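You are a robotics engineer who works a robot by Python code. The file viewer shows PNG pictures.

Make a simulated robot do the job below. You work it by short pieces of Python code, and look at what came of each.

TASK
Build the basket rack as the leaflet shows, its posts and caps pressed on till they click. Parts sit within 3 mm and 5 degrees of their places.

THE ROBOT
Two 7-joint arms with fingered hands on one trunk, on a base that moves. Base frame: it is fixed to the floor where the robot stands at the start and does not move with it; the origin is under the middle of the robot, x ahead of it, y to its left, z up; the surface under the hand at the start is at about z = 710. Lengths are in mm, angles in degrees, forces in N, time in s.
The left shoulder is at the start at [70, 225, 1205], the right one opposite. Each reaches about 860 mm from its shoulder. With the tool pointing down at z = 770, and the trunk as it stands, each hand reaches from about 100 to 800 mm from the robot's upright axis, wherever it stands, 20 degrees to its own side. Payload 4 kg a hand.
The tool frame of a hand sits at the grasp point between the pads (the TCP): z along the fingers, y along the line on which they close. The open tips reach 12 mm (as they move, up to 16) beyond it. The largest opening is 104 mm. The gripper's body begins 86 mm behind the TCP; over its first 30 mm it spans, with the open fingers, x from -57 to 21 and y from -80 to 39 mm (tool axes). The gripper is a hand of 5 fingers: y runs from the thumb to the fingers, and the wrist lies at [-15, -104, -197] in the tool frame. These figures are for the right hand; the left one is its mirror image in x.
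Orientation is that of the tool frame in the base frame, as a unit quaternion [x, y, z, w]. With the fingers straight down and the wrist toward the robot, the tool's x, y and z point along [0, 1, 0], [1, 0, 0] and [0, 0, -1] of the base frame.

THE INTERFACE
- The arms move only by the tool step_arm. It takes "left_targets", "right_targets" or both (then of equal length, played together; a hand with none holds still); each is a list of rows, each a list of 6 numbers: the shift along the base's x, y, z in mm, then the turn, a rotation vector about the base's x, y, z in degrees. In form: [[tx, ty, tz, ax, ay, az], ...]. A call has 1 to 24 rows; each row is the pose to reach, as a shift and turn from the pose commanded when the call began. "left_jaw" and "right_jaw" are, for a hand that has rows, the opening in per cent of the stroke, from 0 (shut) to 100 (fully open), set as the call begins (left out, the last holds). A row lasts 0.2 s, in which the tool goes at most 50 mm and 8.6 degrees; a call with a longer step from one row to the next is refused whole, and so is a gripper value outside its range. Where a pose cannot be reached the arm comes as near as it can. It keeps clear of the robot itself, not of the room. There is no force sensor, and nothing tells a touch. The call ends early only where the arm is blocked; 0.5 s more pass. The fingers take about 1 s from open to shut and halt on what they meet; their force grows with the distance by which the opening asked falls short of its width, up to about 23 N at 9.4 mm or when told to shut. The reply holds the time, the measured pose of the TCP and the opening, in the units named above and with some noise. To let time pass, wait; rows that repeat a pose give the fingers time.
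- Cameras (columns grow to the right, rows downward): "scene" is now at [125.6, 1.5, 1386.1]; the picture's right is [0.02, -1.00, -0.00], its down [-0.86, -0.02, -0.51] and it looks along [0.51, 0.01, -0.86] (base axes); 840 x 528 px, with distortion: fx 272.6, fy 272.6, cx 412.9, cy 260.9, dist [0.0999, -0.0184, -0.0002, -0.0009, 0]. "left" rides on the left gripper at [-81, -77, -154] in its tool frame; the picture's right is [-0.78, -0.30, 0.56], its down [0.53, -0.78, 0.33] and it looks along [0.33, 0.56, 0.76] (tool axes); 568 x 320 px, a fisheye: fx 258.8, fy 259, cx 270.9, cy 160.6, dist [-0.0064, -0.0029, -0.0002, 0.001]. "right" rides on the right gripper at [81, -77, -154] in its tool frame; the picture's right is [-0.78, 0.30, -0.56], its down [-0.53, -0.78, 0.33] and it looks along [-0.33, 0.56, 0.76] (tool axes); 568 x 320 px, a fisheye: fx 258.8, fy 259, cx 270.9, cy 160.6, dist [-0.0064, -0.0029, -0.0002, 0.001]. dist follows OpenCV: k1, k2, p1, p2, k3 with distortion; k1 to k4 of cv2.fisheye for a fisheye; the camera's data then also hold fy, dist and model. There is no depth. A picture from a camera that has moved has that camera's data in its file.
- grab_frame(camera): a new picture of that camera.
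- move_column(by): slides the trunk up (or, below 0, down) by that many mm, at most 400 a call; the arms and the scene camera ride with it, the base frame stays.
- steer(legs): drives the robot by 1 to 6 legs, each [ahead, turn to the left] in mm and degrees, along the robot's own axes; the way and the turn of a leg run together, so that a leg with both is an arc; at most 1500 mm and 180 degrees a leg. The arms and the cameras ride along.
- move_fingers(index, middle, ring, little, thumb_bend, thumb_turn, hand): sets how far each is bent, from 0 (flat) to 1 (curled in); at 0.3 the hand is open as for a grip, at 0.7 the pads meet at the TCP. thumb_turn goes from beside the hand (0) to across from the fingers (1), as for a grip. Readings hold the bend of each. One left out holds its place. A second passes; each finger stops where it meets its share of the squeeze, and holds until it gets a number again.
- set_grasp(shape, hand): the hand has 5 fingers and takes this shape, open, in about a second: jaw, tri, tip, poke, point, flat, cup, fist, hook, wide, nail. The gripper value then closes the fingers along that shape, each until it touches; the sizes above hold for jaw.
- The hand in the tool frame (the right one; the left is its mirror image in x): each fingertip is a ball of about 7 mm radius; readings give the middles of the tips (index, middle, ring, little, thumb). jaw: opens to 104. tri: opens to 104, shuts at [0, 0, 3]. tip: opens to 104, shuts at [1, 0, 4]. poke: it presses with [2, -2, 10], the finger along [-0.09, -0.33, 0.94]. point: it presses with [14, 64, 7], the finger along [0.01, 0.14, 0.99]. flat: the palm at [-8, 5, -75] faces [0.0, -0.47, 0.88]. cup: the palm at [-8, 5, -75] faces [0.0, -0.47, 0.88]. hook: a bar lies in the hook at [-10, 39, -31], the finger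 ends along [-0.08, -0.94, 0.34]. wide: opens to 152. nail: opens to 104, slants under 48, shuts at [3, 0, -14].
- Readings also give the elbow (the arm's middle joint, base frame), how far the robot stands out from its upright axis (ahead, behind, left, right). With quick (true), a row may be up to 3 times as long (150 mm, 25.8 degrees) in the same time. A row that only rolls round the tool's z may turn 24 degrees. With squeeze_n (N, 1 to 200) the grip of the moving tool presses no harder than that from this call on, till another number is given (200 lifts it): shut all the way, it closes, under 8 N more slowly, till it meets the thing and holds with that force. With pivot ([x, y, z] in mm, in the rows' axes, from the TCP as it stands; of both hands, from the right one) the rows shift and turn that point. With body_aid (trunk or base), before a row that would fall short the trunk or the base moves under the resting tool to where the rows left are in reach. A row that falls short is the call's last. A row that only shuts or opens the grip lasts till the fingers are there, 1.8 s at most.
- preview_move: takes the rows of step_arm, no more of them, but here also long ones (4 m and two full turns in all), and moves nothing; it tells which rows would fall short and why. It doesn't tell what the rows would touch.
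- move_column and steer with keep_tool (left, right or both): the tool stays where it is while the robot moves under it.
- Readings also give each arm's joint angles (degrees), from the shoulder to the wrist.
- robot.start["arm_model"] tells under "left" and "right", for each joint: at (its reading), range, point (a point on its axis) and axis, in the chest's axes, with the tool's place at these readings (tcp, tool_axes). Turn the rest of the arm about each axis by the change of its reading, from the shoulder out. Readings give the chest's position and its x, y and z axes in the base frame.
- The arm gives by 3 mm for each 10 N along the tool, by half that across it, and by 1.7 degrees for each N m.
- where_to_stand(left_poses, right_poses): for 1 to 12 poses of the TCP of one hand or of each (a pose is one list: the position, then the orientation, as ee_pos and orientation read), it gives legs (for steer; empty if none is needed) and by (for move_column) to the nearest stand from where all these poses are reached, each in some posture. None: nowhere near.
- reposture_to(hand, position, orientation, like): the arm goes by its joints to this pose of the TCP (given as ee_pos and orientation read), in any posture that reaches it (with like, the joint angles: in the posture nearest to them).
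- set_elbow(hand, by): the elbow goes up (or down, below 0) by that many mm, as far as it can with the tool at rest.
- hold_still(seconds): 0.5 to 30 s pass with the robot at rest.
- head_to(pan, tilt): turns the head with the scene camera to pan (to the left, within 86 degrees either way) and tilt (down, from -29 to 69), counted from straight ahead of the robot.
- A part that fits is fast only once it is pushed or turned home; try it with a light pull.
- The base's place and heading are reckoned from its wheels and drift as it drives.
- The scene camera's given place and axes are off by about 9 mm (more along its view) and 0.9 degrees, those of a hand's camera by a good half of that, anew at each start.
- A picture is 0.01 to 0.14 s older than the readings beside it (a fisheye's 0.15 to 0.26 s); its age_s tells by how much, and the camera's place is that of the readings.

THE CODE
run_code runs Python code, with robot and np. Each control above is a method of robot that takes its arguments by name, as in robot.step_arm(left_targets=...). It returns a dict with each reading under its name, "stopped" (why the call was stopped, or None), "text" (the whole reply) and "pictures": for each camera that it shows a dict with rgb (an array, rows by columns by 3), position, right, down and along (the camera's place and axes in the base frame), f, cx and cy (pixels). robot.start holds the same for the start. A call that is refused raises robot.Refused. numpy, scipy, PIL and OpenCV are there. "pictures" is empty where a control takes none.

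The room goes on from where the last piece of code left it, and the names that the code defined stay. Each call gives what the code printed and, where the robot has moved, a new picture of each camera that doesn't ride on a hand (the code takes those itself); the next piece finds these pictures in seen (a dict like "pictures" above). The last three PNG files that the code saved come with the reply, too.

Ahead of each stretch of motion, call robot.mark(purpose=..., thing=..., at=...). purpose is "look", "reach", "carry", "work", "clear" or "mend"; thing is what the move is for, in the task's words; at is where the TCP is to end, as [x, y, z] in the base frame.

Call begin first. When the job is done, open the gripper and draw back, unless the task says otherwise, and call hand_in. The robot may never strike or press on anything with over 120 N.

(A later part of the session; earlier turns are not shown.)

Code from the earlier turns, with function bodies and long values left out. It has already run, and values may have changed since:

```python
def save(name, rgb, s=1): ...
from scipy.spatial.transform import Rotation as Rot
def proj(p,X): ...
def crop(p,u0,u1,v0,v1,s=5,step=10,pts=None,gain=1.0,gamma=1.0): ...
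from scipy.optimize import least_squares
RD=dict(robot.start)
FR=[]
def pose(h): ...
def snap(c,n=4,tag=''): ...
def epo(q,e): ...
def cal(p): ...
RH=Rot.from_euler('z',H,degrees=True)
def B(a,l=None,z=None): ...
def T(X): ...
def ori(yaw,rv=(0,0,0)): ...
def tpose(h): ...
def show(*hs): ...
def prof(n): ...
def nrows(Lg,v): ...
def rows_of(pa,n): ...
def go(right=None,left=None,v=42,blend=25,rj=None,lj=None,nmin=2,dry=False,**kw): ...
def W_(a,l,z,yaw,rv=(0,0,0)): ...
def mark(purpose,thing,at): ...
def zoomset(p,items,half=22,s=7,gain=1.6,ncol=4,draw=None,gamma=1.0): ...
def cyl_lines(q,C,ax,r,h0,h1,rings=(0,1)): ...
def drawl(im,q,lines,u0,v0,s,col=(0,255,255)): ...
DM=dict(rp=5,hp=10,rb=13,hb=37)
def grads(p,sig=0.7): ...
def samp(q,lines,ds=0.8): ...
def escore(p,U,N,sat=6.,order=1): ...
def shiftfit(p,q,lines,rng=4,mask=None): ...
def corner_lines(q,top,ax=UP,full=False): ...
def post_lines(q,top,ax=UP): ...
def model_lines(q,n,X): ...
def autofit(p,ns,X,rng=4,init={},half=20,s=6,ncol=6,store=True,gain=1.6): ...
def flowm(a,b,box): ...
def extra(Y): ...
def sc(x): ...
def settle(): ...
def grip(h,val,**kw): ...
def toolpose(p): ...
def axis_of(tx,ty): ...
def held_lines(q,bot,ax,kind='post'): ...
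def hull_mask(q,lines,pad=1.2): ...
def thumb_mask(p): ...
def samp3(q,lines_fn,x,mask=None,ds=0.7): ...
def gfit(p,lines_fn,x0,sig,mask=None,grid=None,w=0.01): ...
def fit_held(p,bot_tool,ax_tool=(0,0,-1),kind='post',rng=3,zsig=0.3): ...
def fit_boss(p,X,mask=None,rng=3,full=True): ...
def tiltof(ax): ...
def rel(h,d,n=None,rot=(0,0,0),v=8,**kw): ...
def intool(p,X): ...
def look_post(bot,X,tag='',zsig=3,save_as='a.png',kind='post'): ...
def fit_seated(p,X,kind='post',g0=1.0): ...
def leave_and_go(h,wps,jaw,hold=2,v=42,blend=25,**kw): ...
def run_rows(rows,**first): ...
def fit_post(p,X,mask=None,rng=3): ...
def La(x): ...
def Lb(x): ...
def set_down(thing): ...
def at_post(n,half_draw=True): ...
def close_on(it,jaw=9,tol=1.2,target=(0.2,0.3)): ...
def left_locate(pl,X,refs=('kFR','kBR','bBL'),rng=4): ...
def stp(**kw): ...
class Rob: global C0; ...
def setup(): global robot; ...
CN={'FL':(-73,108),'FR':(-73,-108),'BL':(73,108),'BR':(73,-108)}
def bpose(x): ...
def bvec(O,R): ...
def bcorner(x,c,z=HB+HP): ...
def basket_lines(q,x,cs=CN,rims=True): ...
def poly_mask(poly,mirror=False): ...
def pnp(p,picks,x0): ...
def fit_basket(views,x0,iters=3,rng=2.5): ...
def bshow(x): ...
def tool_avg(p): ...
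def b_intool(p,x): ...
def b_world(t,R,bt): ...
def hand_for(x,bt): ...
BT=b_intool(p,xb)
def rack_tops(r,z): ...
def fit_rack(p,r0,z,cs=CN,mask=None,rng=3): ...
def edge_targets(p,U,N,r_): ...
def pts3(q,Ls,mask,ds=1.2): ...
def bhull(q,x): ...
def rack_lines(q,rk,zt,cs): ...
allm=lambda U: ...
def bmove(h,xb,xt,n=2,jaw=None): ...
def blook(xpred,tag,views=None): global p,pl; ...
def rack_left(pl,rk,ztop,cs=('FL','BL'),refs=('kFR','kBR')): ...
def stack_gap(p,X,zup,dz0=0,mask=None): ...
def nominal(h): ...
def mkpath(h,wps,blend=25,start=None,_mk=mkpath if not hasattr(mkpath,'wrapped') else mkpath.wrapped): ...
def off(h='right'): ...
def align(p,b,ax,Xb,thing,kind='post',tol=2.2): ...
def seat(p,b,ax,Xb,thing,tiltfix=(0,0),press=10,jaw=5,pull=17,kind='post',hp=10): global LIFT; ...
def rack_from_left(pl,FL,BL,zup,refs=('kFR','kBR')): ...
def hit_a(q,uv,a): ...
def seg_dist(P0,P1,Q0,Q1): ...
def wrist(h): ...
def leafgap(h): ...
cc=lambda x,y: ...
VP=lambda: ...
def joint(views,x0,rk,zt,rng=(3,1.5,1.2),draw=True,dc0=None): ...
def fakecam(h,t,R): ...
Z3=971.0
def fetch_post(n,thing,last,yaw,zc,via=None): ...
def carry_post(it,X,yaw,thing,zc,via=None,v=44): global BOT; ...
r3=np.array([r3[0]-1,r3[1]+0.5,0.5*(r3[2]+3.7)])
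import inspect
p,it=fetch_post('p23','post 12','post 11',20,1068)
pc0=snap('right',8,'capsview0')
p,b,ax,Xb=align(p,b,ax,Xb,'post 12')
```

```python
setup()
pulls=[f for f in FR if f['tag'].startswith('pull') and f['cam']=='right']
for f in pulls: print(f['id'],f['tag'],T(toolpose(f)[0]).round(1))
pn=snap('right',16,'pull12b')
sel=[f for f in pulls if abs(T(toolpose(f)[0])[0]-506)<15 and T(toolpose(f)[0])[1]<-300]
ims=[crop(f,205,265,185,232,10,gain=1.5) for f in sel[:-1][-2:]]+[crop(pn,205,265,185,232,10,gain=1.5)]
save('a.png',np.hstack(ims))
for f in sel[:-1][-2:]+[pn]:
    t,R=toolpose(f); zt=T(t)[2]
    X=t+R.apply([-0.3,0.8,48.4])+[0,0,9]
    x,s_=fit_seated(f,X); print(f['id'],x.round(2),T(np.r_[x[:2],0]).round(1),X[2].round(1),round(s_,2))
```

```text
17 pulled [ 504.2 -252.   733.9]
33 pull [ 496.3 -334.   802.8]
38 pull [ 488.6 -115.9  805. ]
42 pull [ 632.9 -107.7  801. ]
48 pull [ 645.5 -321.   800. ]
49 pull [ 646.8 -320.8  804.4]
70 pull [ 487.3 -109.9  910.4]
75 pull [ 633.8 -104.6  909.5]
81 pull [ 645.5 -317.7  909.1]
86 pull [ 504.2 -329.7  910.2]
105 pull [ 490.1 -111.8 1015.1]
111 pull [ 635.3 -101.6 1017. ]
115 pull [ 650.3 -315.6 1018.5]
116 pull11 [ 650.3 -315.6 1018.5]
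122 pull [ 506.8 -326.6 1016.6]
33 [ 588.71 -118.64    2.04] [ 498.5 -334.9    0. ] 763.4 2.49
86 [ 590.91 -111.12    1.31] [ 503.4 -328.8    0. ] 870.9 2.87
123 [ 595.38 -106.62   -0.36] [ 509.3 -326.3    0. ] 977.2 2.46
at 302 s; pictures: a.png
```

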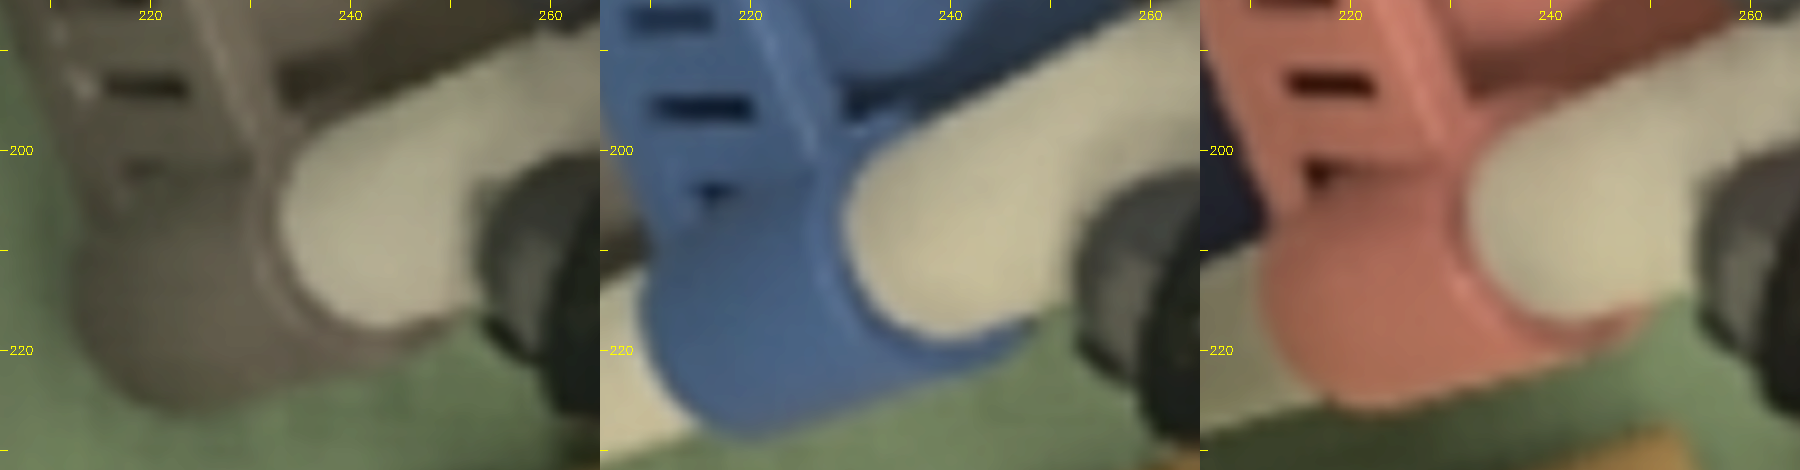

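```python
setup()
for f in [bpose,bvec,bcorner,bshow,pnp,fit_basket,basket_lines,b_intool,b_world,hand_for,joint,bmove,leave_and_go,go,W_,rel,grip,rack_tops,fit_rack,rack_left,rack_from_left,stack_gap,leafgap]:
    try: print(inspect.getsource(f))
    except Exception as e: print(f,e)
print(CN); print(BT)
ps=snap('scene',8,'yellow0'); save('a.png',crop(ps,535,675,300,430,7,gain=1.3))
```

```text
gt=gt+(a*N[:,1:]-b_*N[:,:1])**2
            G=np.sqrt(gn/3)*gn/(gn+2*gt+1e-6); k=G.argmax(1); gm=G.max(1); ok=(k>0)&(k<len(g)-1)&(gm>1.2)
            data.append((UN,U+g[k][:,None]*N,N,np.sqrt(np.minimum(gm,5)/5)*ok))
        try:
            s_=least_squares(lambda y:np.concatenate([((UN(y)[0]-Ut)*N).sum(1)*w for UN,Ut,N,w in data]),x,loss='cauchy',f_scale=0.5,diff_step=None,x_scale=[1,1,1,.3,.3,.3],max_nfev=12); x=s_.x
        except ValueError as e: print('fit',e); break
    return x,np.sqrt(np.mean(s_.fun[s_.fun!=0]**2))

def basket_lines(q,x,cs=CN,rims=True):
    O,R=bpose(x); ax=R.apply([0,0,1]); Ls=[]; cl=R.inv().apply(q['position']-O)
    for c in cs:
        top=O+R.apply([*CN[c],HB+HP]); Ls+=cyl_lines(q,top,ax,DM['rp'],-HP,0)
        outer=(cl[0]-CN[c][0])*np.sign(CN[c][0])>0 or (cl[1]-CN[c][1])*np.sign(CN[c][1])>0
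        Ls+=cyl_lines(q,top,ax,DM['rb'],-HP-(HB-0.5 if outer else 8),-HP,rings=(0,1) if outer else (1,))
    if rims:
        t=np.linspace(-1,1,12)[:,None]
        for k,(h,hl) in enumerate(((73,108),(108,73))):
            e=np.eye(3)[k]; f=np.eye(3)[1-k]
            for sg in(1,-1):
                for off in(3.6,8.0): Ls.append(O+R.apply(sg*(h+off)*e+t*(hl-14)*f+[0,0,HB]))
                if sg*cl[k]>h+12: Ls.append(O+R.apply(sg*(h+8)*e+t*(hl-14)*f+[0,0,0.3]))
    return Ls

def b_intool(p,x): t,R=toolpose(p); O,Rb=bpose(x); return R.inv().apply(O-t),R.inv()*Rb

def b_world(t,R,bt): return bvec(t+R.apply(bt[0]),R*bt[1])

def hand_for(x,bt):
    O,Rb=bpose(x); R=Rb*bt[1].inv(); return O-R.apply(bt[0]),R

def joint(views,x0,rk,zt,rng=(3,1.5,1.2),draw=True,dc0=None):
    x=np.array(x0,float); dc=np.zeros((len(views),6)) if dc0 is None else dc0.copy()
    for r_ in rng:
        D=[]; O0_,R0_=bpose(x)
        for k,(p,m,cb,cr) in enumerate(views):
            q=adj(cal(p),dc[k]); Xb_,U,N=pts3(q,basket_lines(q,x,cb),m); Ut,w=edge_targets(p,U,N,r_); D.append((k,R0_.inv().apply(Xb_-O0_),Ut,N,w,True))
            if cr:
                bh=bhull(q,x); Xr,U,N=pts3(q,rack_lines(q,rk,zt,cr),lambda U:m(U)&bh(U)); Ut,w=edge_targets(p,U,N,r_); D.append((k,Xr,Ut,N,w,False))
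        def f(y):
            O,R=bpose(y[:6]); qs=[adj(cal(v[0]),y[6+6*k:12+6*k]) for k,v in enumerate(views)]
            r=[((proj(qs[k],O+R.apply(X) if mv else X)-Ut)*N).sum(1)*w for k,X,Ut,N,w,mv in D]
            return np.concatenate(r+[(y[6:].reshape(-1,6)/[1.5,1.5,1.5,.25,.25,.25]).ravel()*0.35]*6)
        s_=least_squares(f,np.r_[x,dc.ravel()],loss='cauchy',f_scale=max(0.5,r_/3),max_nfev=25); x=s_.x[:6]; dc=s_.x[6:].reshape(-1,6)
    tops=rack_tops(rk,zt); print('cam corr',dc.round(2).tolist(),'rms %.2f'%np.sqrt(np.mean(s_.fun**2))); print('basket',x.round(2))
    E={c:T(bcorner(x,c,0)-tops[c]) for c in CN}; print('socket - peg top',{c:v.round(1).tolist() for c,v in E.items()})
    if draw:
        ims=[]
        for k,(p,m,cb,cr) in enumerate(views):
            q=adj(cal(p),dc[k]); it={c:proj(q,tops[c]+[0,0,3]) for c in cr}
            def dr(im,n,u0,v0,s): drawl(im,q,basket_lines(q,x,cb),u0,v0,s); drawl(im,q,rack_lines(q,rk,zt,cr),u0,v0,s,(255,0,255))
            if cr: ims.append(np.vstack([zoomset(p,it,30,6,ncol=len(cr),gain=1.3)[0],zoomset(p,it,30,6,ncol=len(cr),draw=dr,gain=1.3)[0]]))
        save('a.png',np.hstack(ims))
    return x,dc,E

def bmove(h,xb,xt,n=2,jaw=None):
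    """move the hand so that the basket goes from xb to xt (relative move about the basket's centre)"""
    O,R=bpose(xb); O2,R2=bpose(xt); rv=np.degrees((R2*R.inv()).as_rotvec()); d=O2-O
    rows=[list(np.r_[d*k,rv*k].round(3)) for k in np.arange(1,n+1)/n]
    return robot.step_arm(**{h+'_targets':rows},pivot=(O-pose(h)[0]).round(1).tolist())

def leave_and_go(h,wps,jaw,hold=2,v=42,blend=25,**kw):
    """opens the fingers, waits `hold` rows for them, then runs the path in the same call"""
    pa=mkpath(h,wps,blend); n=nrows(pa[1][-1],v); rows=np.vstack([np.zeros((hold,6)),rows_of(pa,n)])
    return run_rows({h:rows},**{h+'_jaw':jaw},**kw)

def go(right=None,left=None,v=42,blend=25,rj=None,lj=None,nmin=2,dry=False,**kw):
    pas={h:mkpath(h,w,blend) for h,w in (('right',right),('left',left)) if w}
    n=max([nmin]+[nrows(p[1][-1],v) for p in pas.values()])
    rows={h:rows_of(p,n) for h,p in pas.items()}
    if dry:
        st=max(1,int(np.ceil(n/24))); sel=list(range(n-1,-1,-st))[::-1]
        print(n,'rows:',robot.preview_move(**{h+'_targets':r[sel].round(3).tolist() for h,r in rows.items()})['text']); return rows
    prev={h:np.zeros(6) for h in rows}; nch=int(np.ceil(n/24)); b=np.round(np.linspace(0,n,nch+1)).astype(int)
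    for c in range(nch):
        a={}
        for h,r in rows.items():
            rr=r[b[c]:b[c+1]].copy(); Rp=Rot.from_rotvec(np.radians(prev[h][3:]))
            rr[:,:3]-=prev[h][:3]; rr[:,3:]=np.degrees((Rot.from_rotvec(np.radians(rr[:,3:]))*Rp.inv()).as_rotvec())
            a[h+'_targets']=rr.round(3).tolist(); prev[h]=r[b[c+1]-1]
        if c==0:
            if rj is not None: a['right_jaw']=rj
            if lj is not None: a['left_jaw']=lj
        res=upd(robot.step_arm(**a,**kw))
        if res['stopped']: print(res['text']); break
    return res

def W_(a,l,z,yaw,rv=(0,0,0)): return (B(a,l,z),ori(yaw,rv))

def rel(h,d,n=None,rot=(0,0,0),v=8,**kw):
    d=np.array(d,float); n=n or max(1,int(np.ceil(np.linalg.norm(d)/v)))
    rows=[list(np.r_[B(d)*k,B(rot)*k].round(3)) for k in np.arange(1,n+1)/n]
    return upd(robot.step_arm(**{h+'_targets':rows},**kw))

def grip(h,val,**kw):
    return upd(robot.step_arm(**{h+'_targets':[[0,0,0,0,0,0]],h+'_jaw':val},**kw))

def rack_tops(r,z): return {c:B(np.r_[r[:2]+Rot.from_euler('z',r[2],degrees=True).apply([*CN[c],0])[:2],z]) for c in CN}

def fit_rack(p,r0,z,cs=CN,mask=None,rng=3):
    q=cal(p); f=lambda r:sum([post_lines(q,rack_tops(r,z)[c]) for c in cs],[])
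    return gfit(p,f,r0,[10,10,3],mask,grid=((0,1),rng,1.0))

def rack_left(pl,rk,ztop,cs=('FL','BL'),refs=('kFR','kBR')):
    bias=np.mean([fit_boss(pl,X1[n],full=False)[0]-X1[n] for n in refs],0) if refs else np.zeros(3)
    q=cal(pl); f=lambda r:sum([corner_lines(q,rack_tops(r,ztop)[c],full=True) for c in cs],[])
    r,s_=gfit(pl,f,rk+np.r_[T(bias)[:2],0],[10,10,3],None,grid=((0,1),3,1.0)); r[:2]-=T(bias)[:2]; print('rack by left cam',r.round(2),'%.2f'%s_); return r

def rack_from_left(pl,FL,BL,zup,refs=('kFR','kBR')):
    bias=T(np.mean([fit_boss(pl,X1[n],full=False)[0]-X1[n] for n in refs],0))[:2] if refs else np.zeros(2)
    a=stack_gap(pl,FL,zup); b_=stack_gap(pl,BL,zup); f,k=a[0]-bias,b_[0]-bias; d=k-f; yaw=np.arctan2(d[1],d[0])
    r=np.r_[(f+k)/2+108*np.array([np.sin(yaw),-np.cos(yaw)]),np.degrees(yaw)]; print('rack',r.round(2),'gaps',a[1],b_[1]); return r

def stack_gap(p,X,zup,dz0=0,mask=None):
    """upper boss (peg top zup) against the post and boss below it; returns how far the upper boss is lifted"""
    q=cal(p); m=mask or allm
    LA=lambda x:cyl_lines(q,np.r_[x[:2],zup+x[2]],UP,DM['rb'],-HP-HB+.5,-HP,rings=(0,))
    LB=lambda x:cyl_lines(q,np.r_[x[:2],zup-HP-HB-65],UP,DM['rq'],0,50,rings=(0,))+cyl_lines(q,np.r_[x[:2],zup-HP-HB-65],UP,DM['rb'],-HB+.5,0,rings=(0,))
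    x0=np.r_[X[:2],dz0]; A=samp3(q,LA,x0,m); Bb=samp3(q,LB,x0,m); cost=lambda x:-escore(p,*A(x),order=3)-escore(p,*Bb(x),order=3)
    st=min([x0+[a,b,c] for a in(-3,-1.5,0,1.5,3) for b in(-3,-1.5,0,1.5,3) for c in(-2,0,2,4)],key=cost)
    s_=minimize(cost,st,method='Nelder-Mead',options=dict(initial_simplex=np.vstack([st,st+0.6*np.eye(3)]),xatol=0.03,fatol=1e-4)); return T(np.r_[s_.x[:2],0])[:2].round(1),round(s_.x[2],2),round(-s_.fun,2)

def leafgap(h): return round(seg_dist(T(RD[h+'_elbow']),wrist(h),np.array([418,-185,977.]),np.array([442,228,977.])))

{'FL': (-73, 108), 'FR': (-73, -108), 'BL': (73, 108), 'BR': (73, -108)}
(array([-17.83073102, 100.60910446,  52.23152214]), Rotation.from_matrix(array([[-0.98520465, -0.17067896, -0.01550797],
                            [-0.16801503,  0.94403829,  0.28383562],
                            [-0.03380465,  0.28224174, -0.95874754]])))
at 302 s; pictures: a.png
```

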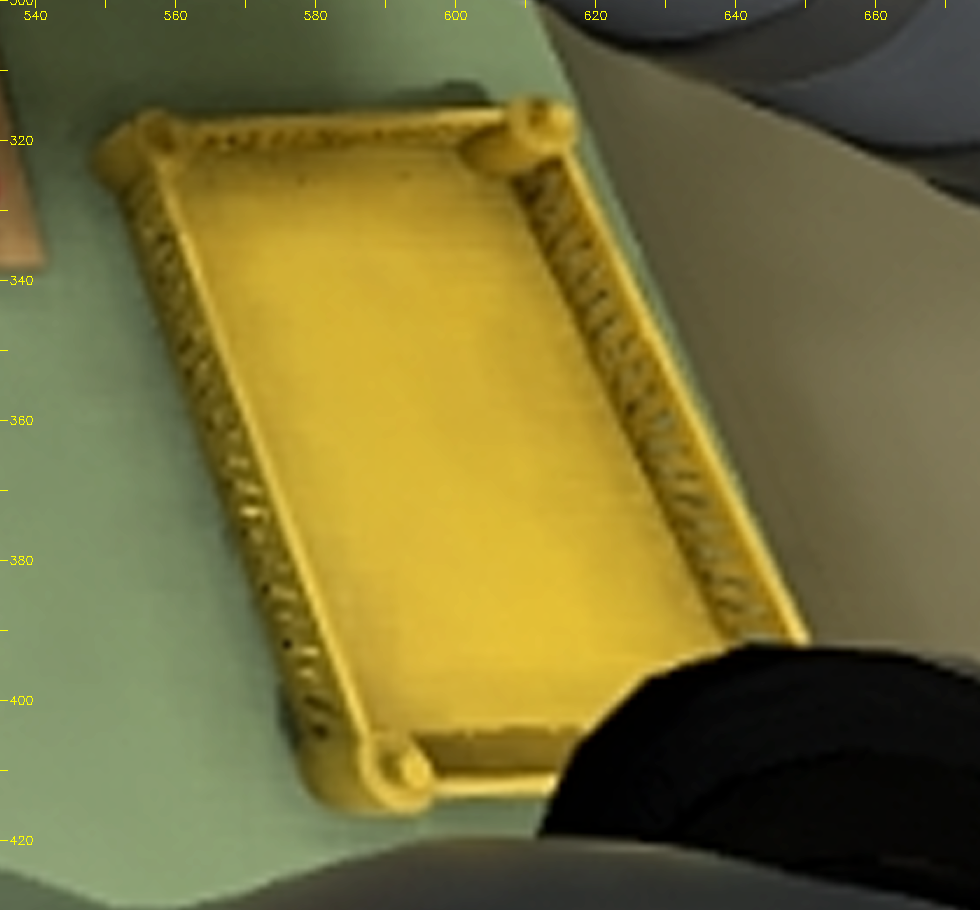

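```python
setup()
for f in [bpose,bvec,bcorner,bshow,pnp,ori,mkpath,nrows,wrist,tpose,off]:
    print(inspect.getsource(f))
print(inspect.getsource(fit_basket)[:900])
for f in FR:
    if 50<=f['id']<=104 and f['cam']!='scene':
        t,R=toolpose(f); 
        print(f['id'],f['cam'],f['tag'],T(t).round(0))
```

```text
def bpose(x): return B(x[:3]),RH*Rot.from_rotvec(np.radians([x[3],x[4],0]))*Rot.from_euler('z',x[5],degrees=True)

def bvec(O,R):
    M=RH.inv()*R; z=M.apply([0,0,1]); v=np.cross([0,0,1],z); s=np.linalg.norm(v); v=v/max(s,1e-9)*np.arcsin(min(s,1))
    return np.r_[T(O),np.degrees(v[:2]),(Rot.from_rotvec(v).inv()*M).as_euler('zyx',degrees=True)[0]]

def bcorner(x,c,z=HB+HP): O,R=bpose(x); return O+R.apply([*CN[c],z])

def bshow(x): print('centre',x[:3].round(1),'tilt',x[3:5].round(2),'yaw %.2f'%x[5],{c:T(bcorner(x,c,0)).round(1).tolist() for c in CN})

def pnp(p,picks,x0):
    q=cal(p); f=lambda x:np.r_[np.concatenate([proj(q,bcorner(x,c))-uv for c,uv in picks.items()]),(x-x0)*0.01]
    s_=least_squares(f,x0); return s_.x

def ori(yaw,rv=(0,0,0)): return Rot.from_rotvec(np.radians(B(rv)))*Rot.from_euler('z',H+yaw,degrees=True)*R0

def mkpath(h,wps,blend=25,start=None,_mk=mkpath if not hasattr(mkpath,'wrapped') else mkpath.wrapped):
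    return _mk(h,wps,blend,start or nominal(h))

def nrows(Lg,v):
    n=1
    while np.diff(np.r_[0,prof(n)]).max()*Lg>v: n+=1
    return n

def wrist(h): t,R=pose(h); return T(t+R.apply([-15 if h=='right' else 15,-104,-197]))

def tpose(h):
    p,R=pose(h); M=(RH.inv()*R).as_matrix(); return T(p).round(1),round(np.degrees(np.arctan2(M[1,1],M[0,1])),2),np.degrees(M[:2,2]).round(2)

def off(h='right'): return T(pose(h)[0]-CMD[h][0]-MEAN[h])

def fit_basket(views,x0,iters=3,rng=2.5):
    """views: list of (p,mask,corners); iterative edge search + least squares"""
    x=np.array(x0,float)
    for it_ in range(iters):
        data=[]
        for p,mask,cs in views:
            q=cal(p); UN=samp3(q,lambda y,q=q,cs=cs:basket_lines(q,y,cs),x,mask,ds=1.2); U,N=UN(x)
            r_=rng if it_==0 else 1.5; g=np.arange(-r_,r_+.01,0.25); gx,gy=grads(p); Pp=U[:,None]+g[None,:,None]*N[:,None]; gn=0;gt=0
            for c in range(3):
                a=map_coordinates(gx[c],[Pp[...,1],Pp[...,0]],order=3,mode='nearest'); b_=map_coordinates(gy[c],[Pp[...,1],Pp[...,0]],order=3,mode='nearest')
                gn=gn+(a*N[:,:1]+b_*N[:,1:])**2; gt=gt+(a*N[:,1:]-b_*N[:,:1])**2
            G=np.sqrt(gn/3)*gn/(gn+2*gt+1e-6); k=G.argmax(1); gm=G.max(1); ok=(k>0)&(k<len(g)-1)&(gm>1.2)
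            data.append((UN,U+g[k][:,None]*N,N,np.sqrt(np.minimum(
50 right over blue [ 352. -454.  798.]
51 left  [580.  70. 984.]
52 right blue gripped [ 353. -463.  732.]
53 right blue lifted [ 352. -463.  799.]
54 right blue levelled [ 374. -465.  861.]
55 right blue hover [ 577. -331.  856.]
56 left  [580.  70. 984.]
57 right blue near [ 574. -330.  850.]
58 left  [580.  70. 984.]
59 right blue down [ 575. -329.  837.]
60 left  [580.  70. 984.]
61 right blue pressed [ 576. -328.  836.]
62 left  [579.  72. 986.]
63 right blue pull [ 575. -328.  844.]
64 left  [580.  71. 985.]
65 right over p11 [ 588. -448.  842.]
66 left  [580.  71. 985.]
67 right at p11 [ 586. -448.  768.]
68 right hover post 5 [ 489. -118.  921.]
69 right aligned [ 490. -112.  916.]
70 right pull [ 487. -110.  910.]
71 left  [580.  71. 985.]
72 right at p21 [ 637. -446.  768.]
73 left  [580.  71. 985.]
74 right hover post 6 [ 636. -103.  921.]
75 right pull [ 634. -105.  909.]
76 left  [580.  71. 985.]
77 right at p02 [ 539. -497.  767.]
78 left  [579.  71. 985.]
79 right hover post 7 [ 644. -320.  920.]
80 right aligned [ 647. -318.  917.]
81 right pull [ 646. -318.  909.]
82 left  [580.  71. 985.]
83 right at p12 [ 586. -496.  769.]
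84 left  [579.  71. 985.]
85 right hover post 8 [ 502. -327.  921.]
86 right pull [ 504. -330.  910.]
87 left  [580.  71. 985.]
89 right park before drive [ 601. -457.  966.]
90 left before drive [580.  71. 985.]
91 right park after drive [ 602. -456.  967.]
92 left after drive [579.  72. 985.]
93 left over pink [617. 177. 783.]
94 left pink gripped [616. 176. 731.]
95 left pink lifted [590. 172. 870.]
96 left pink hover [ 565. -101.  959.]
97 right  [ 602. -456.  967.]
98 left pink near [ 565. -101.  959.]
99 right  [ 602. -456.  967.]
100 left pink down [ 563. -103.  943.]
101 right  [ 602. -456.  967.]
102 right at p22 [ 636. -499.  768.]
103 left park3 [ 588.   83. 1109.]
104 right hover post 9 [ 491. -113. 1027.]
at 302 s; pictures: none, as the robot has not moved
```

```python
setup()
q=cal(ps)
# basket frame: FL,BL = far end (to the wall) ; FR,BR = near end
x0=np.array([397.5,-696.5,711.5,0,0,-87.4])
bshow(x0)
picks={'FL':(557,318.5),'BL':(612,316),'FR':(594,410)}
for c in CN: print(c,proj(q,bcorner(x0,c)).round(1))
def mk(U): return ~((U[:,0]>608)&(U[:,1]>390))
xy,rms=fit_basket([(ps,mk,['FL','BL','FR'])],x0,iters=4,rng=3); bshow(xy); print(rms)
im=crop(ps,535,675,300,430,7,gain=1.3); drawl(im,q,basket_lines(q,xy),535,300,7); save('a.png',im)
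for i in (50,52,53,54,55,57,59):
    t,R=toolpose(FR[i]); M=(RH.inv()*R).as_matrix(); print(i,FR[i]['tag'],T(t).round(1),'yaw',np.degrees(np.arctan2(M[1,1],M[0,1])).round(1),'z axis',M[:,2].round(3),'w',FR[i]['rd']['right_gripper_width'],np.round(FR[i]['rd'].get('right_joint_angles',[0]),0))
print(list(RD.keys()))
```

```text
centre [ 397.5 -696.5  711.5] tilt [0. 0.] yaw -87.40 {'FL': [502.1, -618.7, 711.5], 'FR': [286.3, -628.5, 711.5], 'BL': [508.7, -764.5, 711.5], 'BR': [292.9, -774.3, 711.5]}
FL [559.6 319.4]
FR [593.4 410.8]
BL [614.5 317.2]
BR [659.  409.3]
Traceback (most recent call last):
  File "code54", line 46, in fit_basket
    s_=least_squares(lambda y:np.concatenate([((UN(y)[0]-Ut)*N).sum(1)*w for UN,Ut,N,w in data]),x,loss='cauchy',f_scale=0.5,diff_step=None,x_scale=[1,1,1,.3,.3,.3],max_nfev=12); x=s_.x
  File "code54", line 46, in <lambda>
    s_=least_squares(lambda y:np.concatenate([((UN(y)[0]-Ut)*N).sum(1)*w for UN,Ut,N,w in data]),x,loss='cauchy',f_scale=0.5,diff_step=None,x_scale=[1,1,1,.3,.3,.3],max_nfev=12); x=s_.x
                                                ~~^^^
  File "code33", line 32, in <lambda>
    return lambda x:tuple(a[k] for a in UN(x))
                    ~~~~~^^^^^^^^^^^^^^^^^^^^^
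  File "code33", line 32, in <genexpr>
    return lambda x:tuple(a[k] for a in UN(x))
                          ~^^^
IndexError: boolean index did not match indexed array along axis 0; size of axis is 647 but size of corresponding boolean axis is 734
at 302 s; pictures: none, as the robot has not moved
```

```python
setup()
q=cal(ps)
def fit_flat(p,x0,mask,cs,rngs=(3,2,1.5,1.2)):
    q=cal(p); x=np.array(x0,float)
    for r_ in rngs:
        O0,R0_=bpose(x); X3,U,N=pts3(q,basket_lines(q,x,cs),mask); Ut,w=edge_targets(p,U,N,r_); Xl=R0_.inv().apply(X3-O0)
        def f(y):
            O,R=bpose(np.r_[y[:2],x[2:5],y[2]]); return ((proj(q,O+R.apply(Xl))-Ut)*N).sum(1)*w
        s_=least_squares(f,x[[0,1,5]],loss='cauchy',f_scale=0.5); x[[0,1,5]]=s_.x
    return x,np.sqrt(np.mean(s_.fun**2))
xy,rms=fit_flat(ps,x0,mk,['FL','BL','FR']); bshow(xy); print(rms)
im=crop(ps,535,675,300,430,7,gain=1.3); drawl(im,q,basket_lines(q,xy),535,300,7); save('a.png',im)
print(list(RD.keys()))
for i in (50,52,53,54,55,57,59):
    t,R=toolpose(FR[i]); M=(RH.inv()*R).as_matrix(); print(i,FR[i]['tag'],T(t).round(1),'yaw',np.degrees(np.arctan2(M[1,1],M[0,1])).round(1),'z axis',M[:,2].round(3),'w',FR[i]['rd']['right_gripper_width'])
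save('b.png',np.vstack([np.hstack([FR[50]['rgb'],FR[52]['rgb']]),np.hstack([FR[53]['rgb'],FR[54]['rgb']]),np.hstack([FR[55]['rgb'],FR[56]['rgb']])]))
```

```text
centre [ 422.  -721.9  711.5] tilt [0. 0.] yaw -73.31 {'FL': [504.4, -620.9, 711.5], 'FR': [297.5, -683.0, 711.5], 'BL': [546.4, -760.8, 711.5], 'BR': [339.5, -822.8, 711.5]}
0.08925005801138745
['stopped', 'text', 'time_s', 'left_ee_pos', 'left_orientation', 'left_gripper_width', 'left_shape', 'left_bend', 'left_fingertips', 'left_joint angles', 'left_elbow', 'right_ee_pos', 'right_orientation', 'right_gripper_width', 'right_shape', 'right_bend', 'right_fingertips', 'right_joint angles', 'right_elbow', 'trunk travel left (down, up)', 'robot x, y, heading', 'stands out', 'chest position', 'chest axes', 'head pan, tilt', 'pictures', 'arm_model', "right joints allow a turn about the tool's z of", "left joints allow a turn about the tool's z of"]
50 over blue [ 352.3 -454.4  798.2] yaw 89.6 z axis [-0.001 -0.004 -1.   ] w 97.9
52 blue gripped [ 352.7 -463.4  731.7] yaw 90.1 z axis [-0.005  0.001 -1.   ] w 0.1
53 blue lifted [ 351.6 -462.5  799.2] yaw 90.0 z axis [ 0.004  0.001 -1.   ] w 0.1
54 blue levelled [ 374.2 -465.2  861.2] yaw 100.8 z axis [-0.041  0.272 -0.962] w 0.1
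55 blue hover [ 577.4 -330.6  855.7] yaw 103.7 z axis [-0.05   0.279 -0.959] w 0.1
57 blue near [ 574.5 -330.1  850. ] yaw 103.0 z axis [-0.055  0.283 -0.958] w 0.1
59 blue down [ 574.7 -329.4  837.5] yaw 102.9 z axis [-0.053  0.285 -0.957] w 0.1
at 302 s; pictures: a.png, b.png
```

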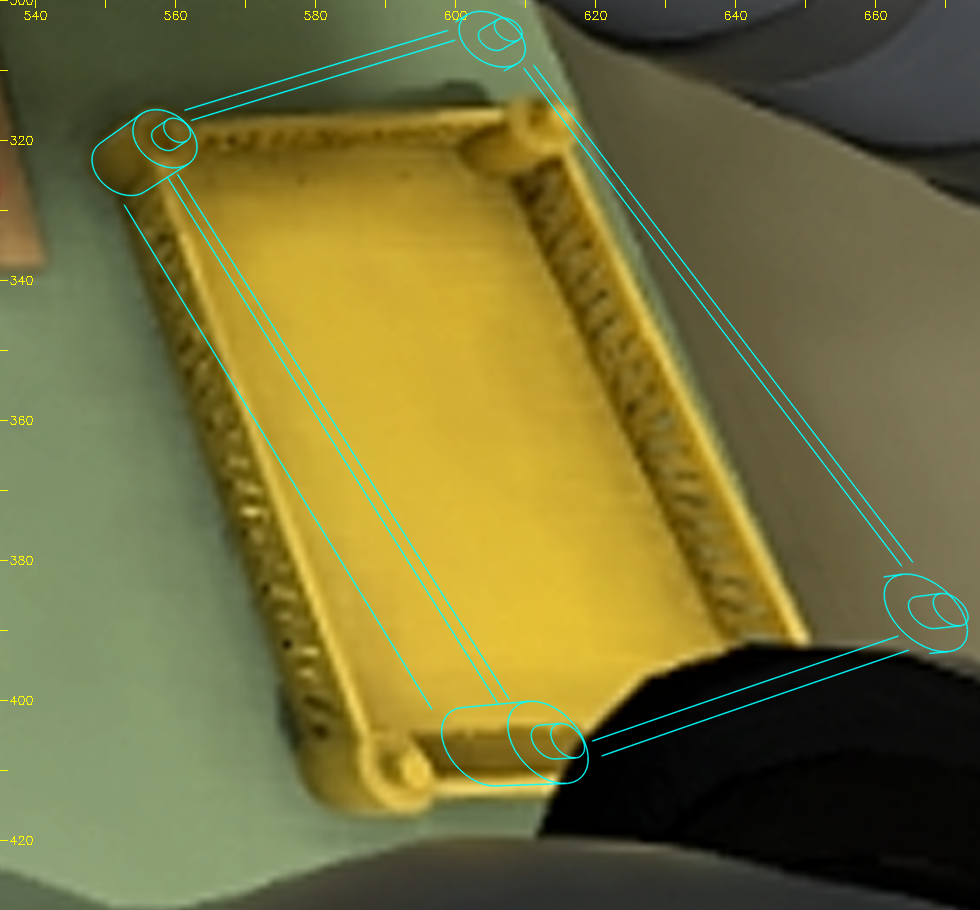

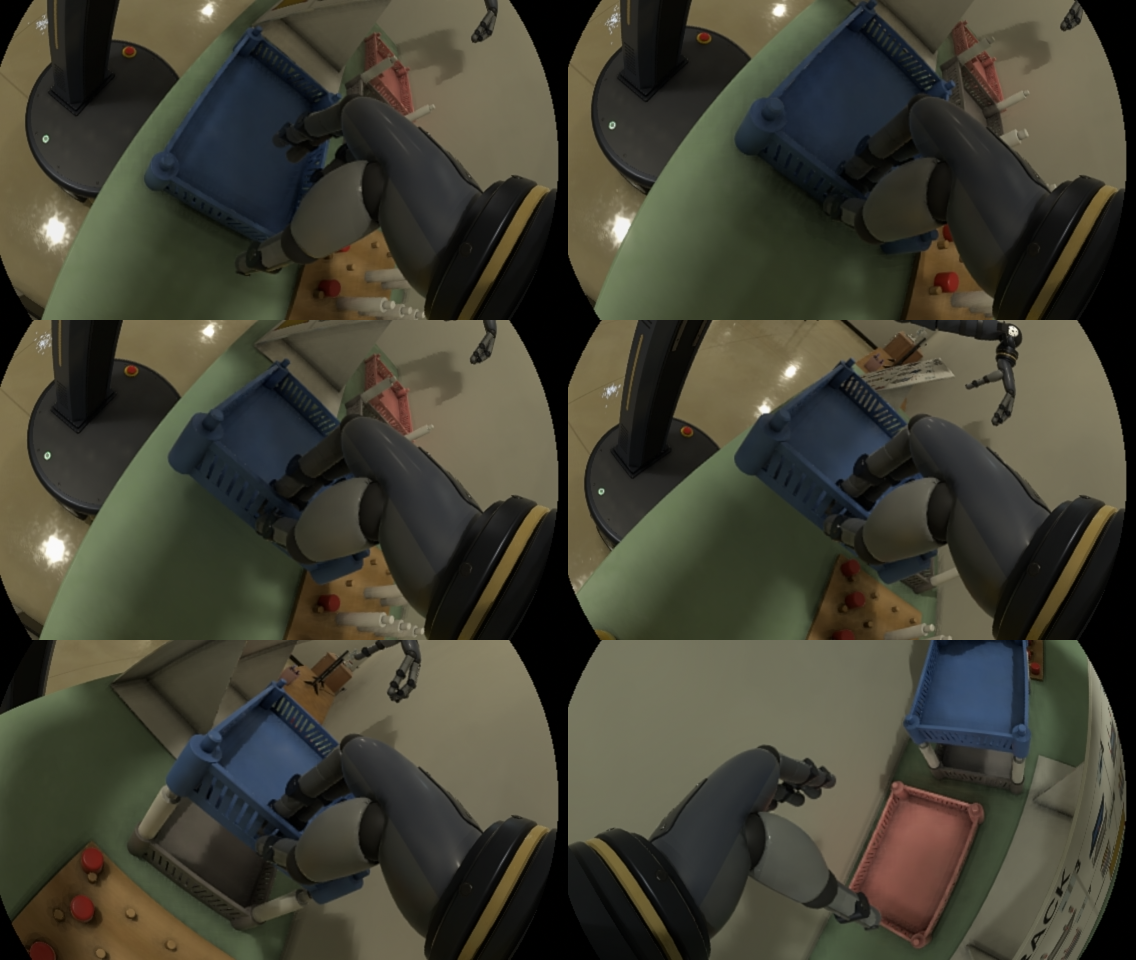

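```python
setup()
q=cal(ps)
def fit_flat(p,x0,mask,cs,g=4):
    q=cal(p); x0=np.array(x0,float); O0,R0_=bpose(x0); Ls=[R0_.inv().apply(L-O0) for L in basket_lines(q,x0,cs)]
    def lines(y):
        O,R=bpose(np.r_[y[:2],x0[2:5],y[2]]); return [O+R.apply(L) for L in Ls]
    y,s_=gfit(p,lines,x0[[0,1,5]],[15,15,4],mask,grid=((0,1),g,1.0)); x=x0.copy(); x[[0,1,5]]=y; return x,s_
xy,s_=fit_flat(ps,x0,mk,['FL','BL','FR'],g=6); bshow(xy); print(s_)
im=crop(ps,535,675,300,430,7,gain=1.3); drawl(im,q,basket_lines(q,xy),535,300,7); save('a.png',im)
```

```text
centre [ 399.4 -697.6  711.5] tilt [0. 0.] yaw -87.49 {'FL': [504.1, -619.9, 711.5], 'FR': [288.4, -629.4, 711.5], 'BL': [510.5, -765.8, 711.5], 'BR': [294.7, -775.2, 711.5]}
1.3371862643495398
at 302 s; pictures: a.png
```

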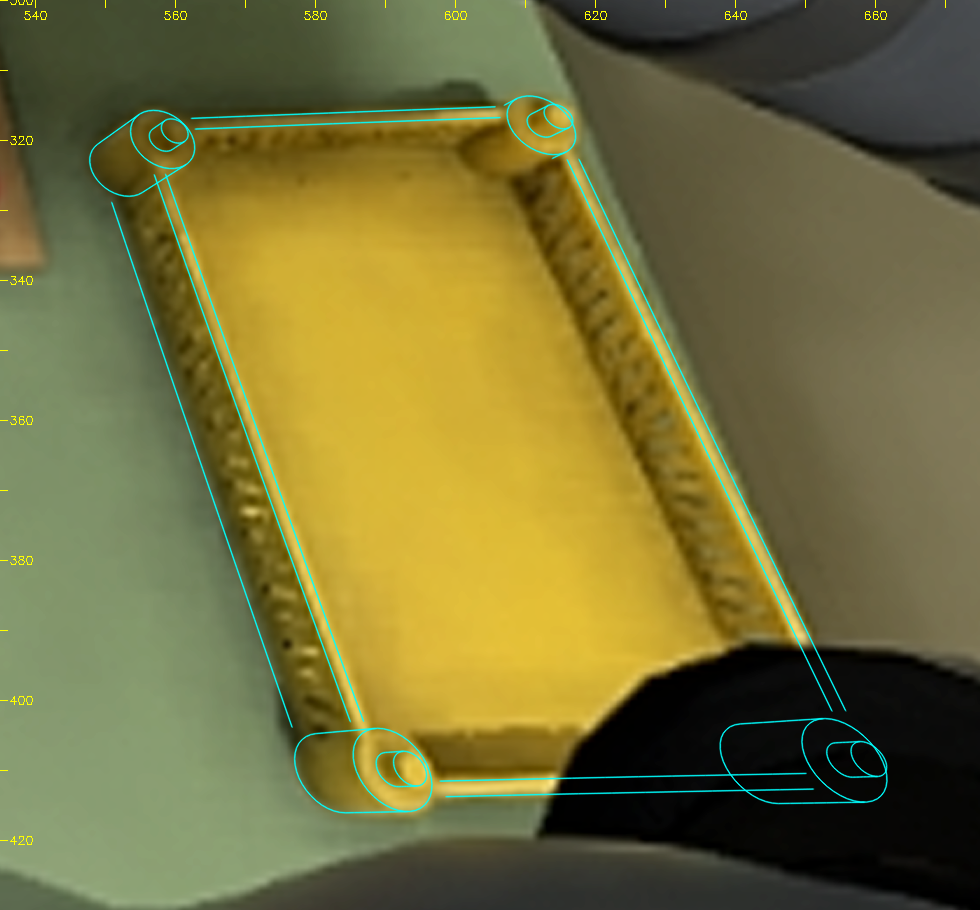

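```python
setup()
import types
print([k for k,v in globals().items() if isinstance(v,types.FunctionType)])
print(RD['chest position'],T(np.array(RD['chest position'])),RD['chest axes'],RD['robot x, y, heading'],RD['stands out'],RD['trunk travel left (down, up)'])
am=robot.start['arm_model']['right']; print(am)
```

```text
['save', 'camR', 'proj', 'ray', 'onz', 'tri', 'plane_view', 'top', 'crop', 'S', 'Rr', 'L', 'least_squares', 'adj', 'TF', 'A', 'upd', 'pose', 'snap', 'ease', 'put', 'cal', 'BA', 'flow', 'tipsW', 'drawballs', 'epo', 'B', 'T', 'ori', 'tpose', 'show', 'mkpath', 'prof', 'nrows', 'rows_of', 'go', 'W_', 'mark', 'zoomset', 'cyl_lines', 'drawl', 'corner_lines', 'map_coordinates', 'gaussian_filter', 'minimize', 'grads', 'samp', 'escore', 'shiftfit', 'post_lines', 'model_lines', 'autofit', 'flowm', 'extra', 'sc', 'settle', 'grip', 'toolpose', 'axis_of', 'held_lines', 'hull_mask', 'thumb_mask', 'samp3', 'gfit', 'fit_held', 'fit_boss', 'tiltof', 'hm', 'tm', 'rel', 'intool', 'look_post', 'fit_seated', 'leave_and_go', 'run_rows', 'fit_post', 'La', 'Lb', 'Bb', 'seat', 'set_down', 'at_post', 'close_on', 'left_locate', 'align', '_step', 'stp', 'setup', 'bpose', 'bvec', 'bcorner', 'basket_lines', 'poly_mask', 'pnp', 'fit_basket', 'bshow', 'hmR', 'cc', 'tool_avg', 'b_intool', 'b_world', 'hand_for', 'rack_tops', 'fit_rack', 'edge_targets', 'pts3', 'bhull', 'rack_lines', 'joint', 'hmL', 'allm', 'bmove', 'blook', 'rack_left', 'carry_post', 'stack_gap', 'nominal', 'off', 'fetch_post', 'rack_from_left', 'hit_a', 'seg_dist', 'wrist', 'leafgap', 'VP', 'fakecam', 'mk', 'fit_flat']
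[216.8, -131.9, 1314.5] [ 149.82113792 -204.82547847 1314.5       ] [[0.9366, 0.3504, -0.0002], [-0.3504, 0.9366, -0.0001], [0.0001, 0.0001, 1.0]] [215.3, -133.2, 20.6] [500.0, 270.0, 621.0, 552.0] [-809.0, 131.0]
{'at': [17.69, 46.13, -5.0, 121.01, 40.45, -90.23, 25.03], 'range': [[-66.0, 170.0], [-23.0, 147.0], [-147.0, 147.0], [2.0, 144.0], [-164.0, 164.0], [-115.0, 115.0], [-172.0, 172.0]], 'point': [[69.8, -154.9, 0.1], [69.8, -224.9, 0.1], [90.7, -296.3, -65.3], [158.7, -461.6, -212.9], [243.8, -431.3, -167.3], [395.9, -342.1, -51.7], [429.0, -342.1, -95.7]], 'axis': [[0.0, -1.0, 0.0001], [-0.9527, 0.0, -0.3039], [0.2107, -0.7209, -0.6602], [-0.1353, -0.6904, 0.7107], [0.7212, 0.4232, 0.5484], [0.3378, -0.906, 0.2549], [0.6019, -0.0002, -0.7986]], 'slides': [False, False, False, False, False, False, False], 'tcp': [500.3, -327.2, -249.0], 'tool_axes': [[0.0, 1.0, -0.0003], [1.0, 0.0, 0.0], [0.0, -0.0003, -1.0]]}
at 302 s; pictures: none, as the robot has not moved
```

```python
setup()
def fk(qd,h='right'):
    m=robot.start['arm_model'][h]; Rm=np.eye(3); tm_=np.zeros(3); pts=[]
    for i in range(7):
        P=np.array(m['point'][i]); a=np.array(m['axis'][i],float); a/=np.linalg.norm(a)
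        pts.append(Rm@P+tm_); Ri=Rot.from_rotvec(a*np.radians(qd[i]-m['at'][i])).as_matrix()
        tm_=Rm@(P-Ri@P)+tm_; Rm=Rm@Ri
    C=np.array(RD['chest axes']).T; c=np.array(RD['chest position'])
    return c+C@(Rm@np.array(m['tcp'])+tm_),Rot.from_matrix(C@Rm@np.array(m['tool_axes']).T),[c+C@x for x in pts]
qn=np.array(RD['right_joint angles']); t,R,pts=fk(qn); print(T(t),tpose('right')[0],(R*pose('right')[1].inv()).magnitude(),T(pts[3]),T(np.array(RD['right_elbow'])))
rg=np.array(am['range'])
def ik(t,R,q0,h='right',w=0.02,ez=None):
    def f(q):
        t1,R1,pts=fk(q,h); r=[t1-t,300*(R1*R.inv()).as_rotvec(),w*(q-q0)]
        if ez is not None: r.append([0.3*(pts[3][2]-ez)])
        return np.concatenate(r)
    s_=least_squares(f,np.clip(q0,rg[:,0]+.1,rg[:,1]-.1),bounds=(rg[:,0],rg[:,1])); t1,R1,pts=fk(s_.x,h); return s_.x,np.linalg.norm(t1-t),T(pts[3])
gw=B(285.7,-702.6,731); 
for ez in (1150,1120,1090,1060,1030):
    qq,e,el=ik(gw,ori(2.5),np.array([10,40,-20,90,60,-50,0.]),ez=ez); print('grasp',ez,qq.round(0),round(e,1),el.round(0))
xt=np.array([572,-212,1027,0,0,3.9]); th,Rh=hand_for(xt,BT); print(T(th))
for ez in (1250,1200,1150,1120,1090,1060):
    qq,e,el=ik(th,Rh,qn,ez=ez); print('place',ez,qq.round(0),round(e,1),el.round(0))
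```

```text
[ 506.75225343 -326.1465689  1015.41327707] [ 506.6 -326.8 1014.4] 0.0035156184927415336 [ 325.01688388 -688.34992625 1139.2057319 ] [ 323.43673363 -686.42486067 1138.6       ]
grasp 1150 [-56.  35.  19.  89. -75.  20. 107.] 0.1 [  -8. -617. 1151.]
grasp 1120 [-52.  26.  27.  89. -88.  30. 110.] 0.0 [ -14. -576. 1120.]
grasp 1090 [-47.  18.  35.  89. -97.  40. 109.] 0.0 [  -7. -537. 1090.]
grasp 1060 [ -40.   10.   44.   89. -105.   50.  107.] 0.0 [  11. -499. 1060.]
grasp 1030 [ -32.    3.   55.   89. -113.   61.  102.] 0.0 [  46. -462. 1030.]
[ 580.76972014 -324.42796999 1048.24387786]
place 1250 [ 72.  52. -85. 102. 128. -58. -75.] 0.0 [ 410. -689. 1250.]
place 1200 [ 57.  50. -65. 102. 118. -67. -68.] 0.0 [ 398. -680. 1200.]
place 1150 [ 45.  44. -47. 102. 108. -76. -64.] 0.0 [ 387. -659. 1150.]
place 1120 [ 39.  39. -37. 102. 103. -83. -62.] 0.0 [ 382. -638. 1120.]
place 1090 [ 34.  33. -28. 102.  96. -91. -61.] 0.0 [ 377. -610. 1090.]
place 1060 [  30.   24.  -18.  102.   89. -101.  -60.] 0.0 [ 374. -568. 1060.]
at 302 s; pictures: none, as the robot has not moved
```

```python
setup()
def sim(rows,q0,start=None,h='right',pr=3):
    t0,R0_=start or pose(h); q=np.array(q0,float)
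    for i,r in enumerate(rows):
        q,e,el=ik(t0+r[:3],Rot.from_rotvec(np.radians(r[3:]))*R0_,q,h)
        if i%pr==0 or i==len(rows)-1: print(i,T(t0+r[:3]).round(0),'q',q.round(0),'err %.1f'%e,'elbow',el.round(0))
    return q
c=tpose('right')[0]
wps=[W_(c[0],c[1],1062,45),W_(400,-560,1000,25),W_(285.7,-702.6,880,2.5),W_(285.7,-702.6,731,2.5)]
rows=go(right=wps,blend=[12,120,80],v=46,dry=True)['right']
qg=sim(rows,qn,pr=2)
for d in (-40,-20,0,20,40):
    q0=qg.copy(); q0[2]+=d; qq,e,el=ik(gw,ori(2.5),q0); print(d,qq.round(0),el.round(0))
```

```text
17 rows: right hand would fall short: row 3, 4, 5, 6, 7, 8, 9, 10, 11, 12, 13, 14, 15, 16, 17 (row 3: joint 4 at its end (1 is at the shoulder); short by 24.0 mm and 2.0 degrees; another posture of the arm reaches the last pose; with body_aid the robot looks for a place from which the rows are in reach)
right fingertips at the last pose, as now bent (base frame): [[539.0, -527.0, 728.0], [548.0, -542.0, 728.0], [539.0, -564.0, 796.0], [543.0, -575.0, 801.0], [523.0, -544.0, 729.0]]
0 [ 507. -327. 1027.] q [ 33.  53. -51. 142.  46. -73.  26.] err 0.0 elbow [ 329. -689. 1143.]
2 [ 492. -359. 1052.] q [ 32.  60. -44. 144.  54. -72.  26.] err 9.7 elbow [ 308. -714. 1170.]
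4 [ 455. -440. 1030.] q [ 12.  90. -38. 144.  55. -41.  27.] err 22.3 elbow [ 219. -762. 1305.]
6 [ 416. -519. 1005.] q [ 40. 109. -83. 144.  39. -20.  35.] err 10.1 elbow [ 146. -748. 1385.]
8 [ 373. -591.  968.] q [  54.  118. -108.  138.   25.  -10.   40.] err 0.0 elbow [  85. -728. 1392.]
10 [ 326. -653.  920.] q [  68.  123. -129.  127.   21.   -2.   39.] err 0.0 elbow [  41. -710. 1366.]
12 [ 290. -697.  851.] q [  79.  120. -147.  112.   72.    9.  -12.] err 0.2 elbow [  48. -719. 1327.]
14 [ 286. -703.  767.] q [  49.   83. -147.   97.  102.   46.  -15.] err 0.0 elbow [ 227. -759. 1270.]
16 [ 286. -703.  729.] q [  42.   74. -146.   89.  106.   52.  -11.] err 0.0 elbow [ 257. -748. 1227.]
-40 [  43.   74. -147.   89.  106.   52.  -11.] [ 258. -748. 1229.]
-20 [  43.   74. -147.   89.  106.   52.  -11.] [ 258. -748. 1229.]
0 [  42.   74. -146.   89.  106.   52.  -12.] [ 256. -748. 1229.]
20 [  34.   77. -134.   89.  103.   48.  -13.] [ 239. -751. 1232.]
40 [  25.   78. -123.   89.  101.   46.  -13.] [ 226. -752. 1234.]
at 302 s; pictures: scene
```

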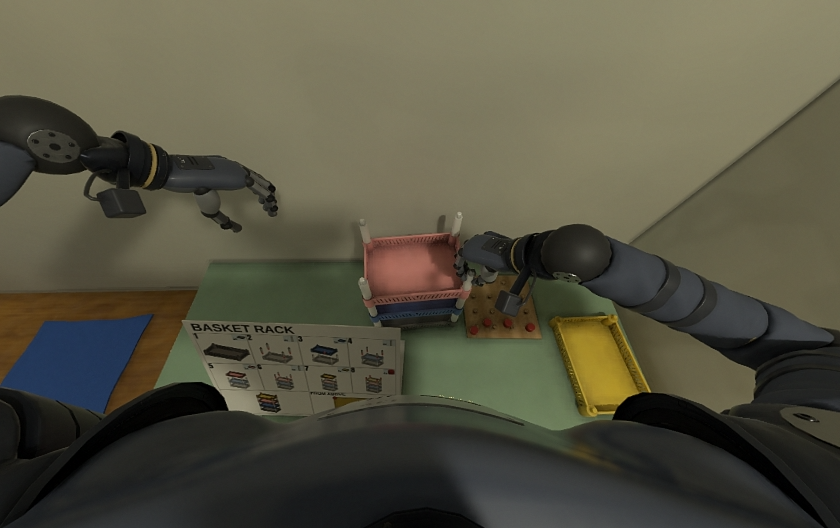

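```python
setup()
ch0=list(RD['chest position']); RD['chest position']=[ch0[0],ch0[1],ch0[2]+105]
try:
    st=(B(506.6,-326.8,1115),ori(45))
    wps=[W_(490,-540,1040,35),W_(285.7,-702.6,880,2.5),W_(285.7,-702.6,800,2.5)]
    pa=mkpath('right',wps,[150,70],start=st); rows=rows_of(pa,nrows(pa[1][-1],46)); print(len(rows))
    qg=sim(rows,qn,start=st,pr=2)
    qg,e,el=ik(gw,ori(2.5),qg); print('grasp',qg.round(0),el.round(0))
    xl=np.array([410,-690,850,0,0,-87.5]); 
    def hw(x): return hand_for(np.array(x,float),BT)
    st=(gw,ori(2.5))
    wps=[W_(285.7,-702.6,790,2.5),hw([410,-690,850,0,0,-87.5]),hw([520,-560,1060,0,0,-50]),hw([572,-212,1075,0,0,3.9]),hw([572,-212,1047,0,0,3.9])]
    pa=mkpath('right',wps,[30,60,120,20],start=st); rows=rows_of(pa,nrows(pa[1][-1],40)); print(len(rows))
    qp=sim(rows,qg,start=st,pr=2)
finally:
    RD['chest position']=ch0
```

```text
16
0 [ 506. -338. 1111.] q [ 29.  55. -51. 140.  43. -69.  25.] err 0.0 elbow [ 312. -698. 1251.]
2 [ 501. -397. 1090.] q [ 23.  69. -49. 139.  45. -54.  23.] err 0.0 elbow [ 263. -737. 1304.]
4 [ 490. -479. 1059.] q [ 15.  86. -52. 134.  45. -32.  23.] err 0.0 elbow [ 223. -761. 1385.]
6 [ 458. -551. 1019.] q [ 15.  95. -66. 128.  20. -15.  47.] err 0.0 elbow [ 205. -762. 1432.]
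8 [ 406. -607.  974.] q [  40.   97. -105.  121.  -42.  -13.  108.] err 0.0 elbow [ 182. -761. 1433.]
10 [ 347. -654.  928.] q [  38.   95. -117.  111.  -76.  -26.  146.] err 0.0 elbow [ 187. -762. 1421.]
12 [ 293. -697.  873.] q [  30.   85. -124.   97.  -80.  -42.  162.] err 0.0 elbow [ 212. -760. 1377.]
14 [ 286. -703.  812.] q [  24.   73. -125.   84.  -77.  -48.  169.] err 0.0 elbow [ 236. -744. 1314.]
15 [ 286. -703.  800.] q [  23.   71. -125.   81.  -77.  -48.  170.] err 0.0 elbow [ 239. -740. 1302.]
grasp [ -5.  61. -86.  64. -90. -38. 172.] [ 189. -710. 1243.]
22
0 [ 286. -703.  741.] q [ -5.  63. -86.  67. -90. -38. 172.] err 3.7 elbow [ 189. -716. 1252.]
2 [ 287. -702.  796.] q [ -7.  72. -85.  79. -89. -41. 170.] err 0.0 elbow [ 189. -739. 1300.]
4 [ 300. -695.  864.] q [ -9.  79. -87.  85. -99. -55. 171.] err 0.0 elbow [ 189. -752. 1340.]
6 [ 336. -678.  930.] q [  -6.   90.  -84.   96. -110.  -52.  172.] err 0.0 elbow [ 200. -762. 1401.]
8 [ 377. -660.  993.] q [ -56.  109.  -40.  105. -107.  -58.  172.] err 0.0 elbow [ 290. -750. 1462.]
10 [ 420. -631. 1051.] q [ -66.  135.  -41.  111. -100.  -75.  172.] err 0.0 elbow [ 414. -681. 1499.]
12 [ 461. -574. 1082.] q [ -62.  147.  -37.  115. -103.  -72.  172.] err 4.0 elbow [ 451. -630. 1534.]
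14 [ 496. -504. 1088.] q [ -57.  147.  -23.  119. -108.  -57.  172.] err 12.1 elbow [ 444. -627. 1552.]
16 [ 529. -434. 1091.] q [ -58.  147.   -8.  120. -111.  -44.  172.] err 23.6 elbow [ 450. -622. 1547.]
18 [ 562. -364. 1094.] q [ -63.  147.    9.  119. -114.  -31.  172.] err 38.2 elbow [ 463. -618. 1527.]
20 [ 581. -324. 1079.] q [ -66.  147.   16.  119. -117.  -25.  172.] err 46.9 elbow [ 469. -616. 1516.]
21 [ 581. -324. 1068.] q [ -66.  147.   16.  119. -117.  -25.  172.] err 48.8 elbow [ 469. -616. 1516.]
at 302 s; pictures: none, as the robot has not moved
```

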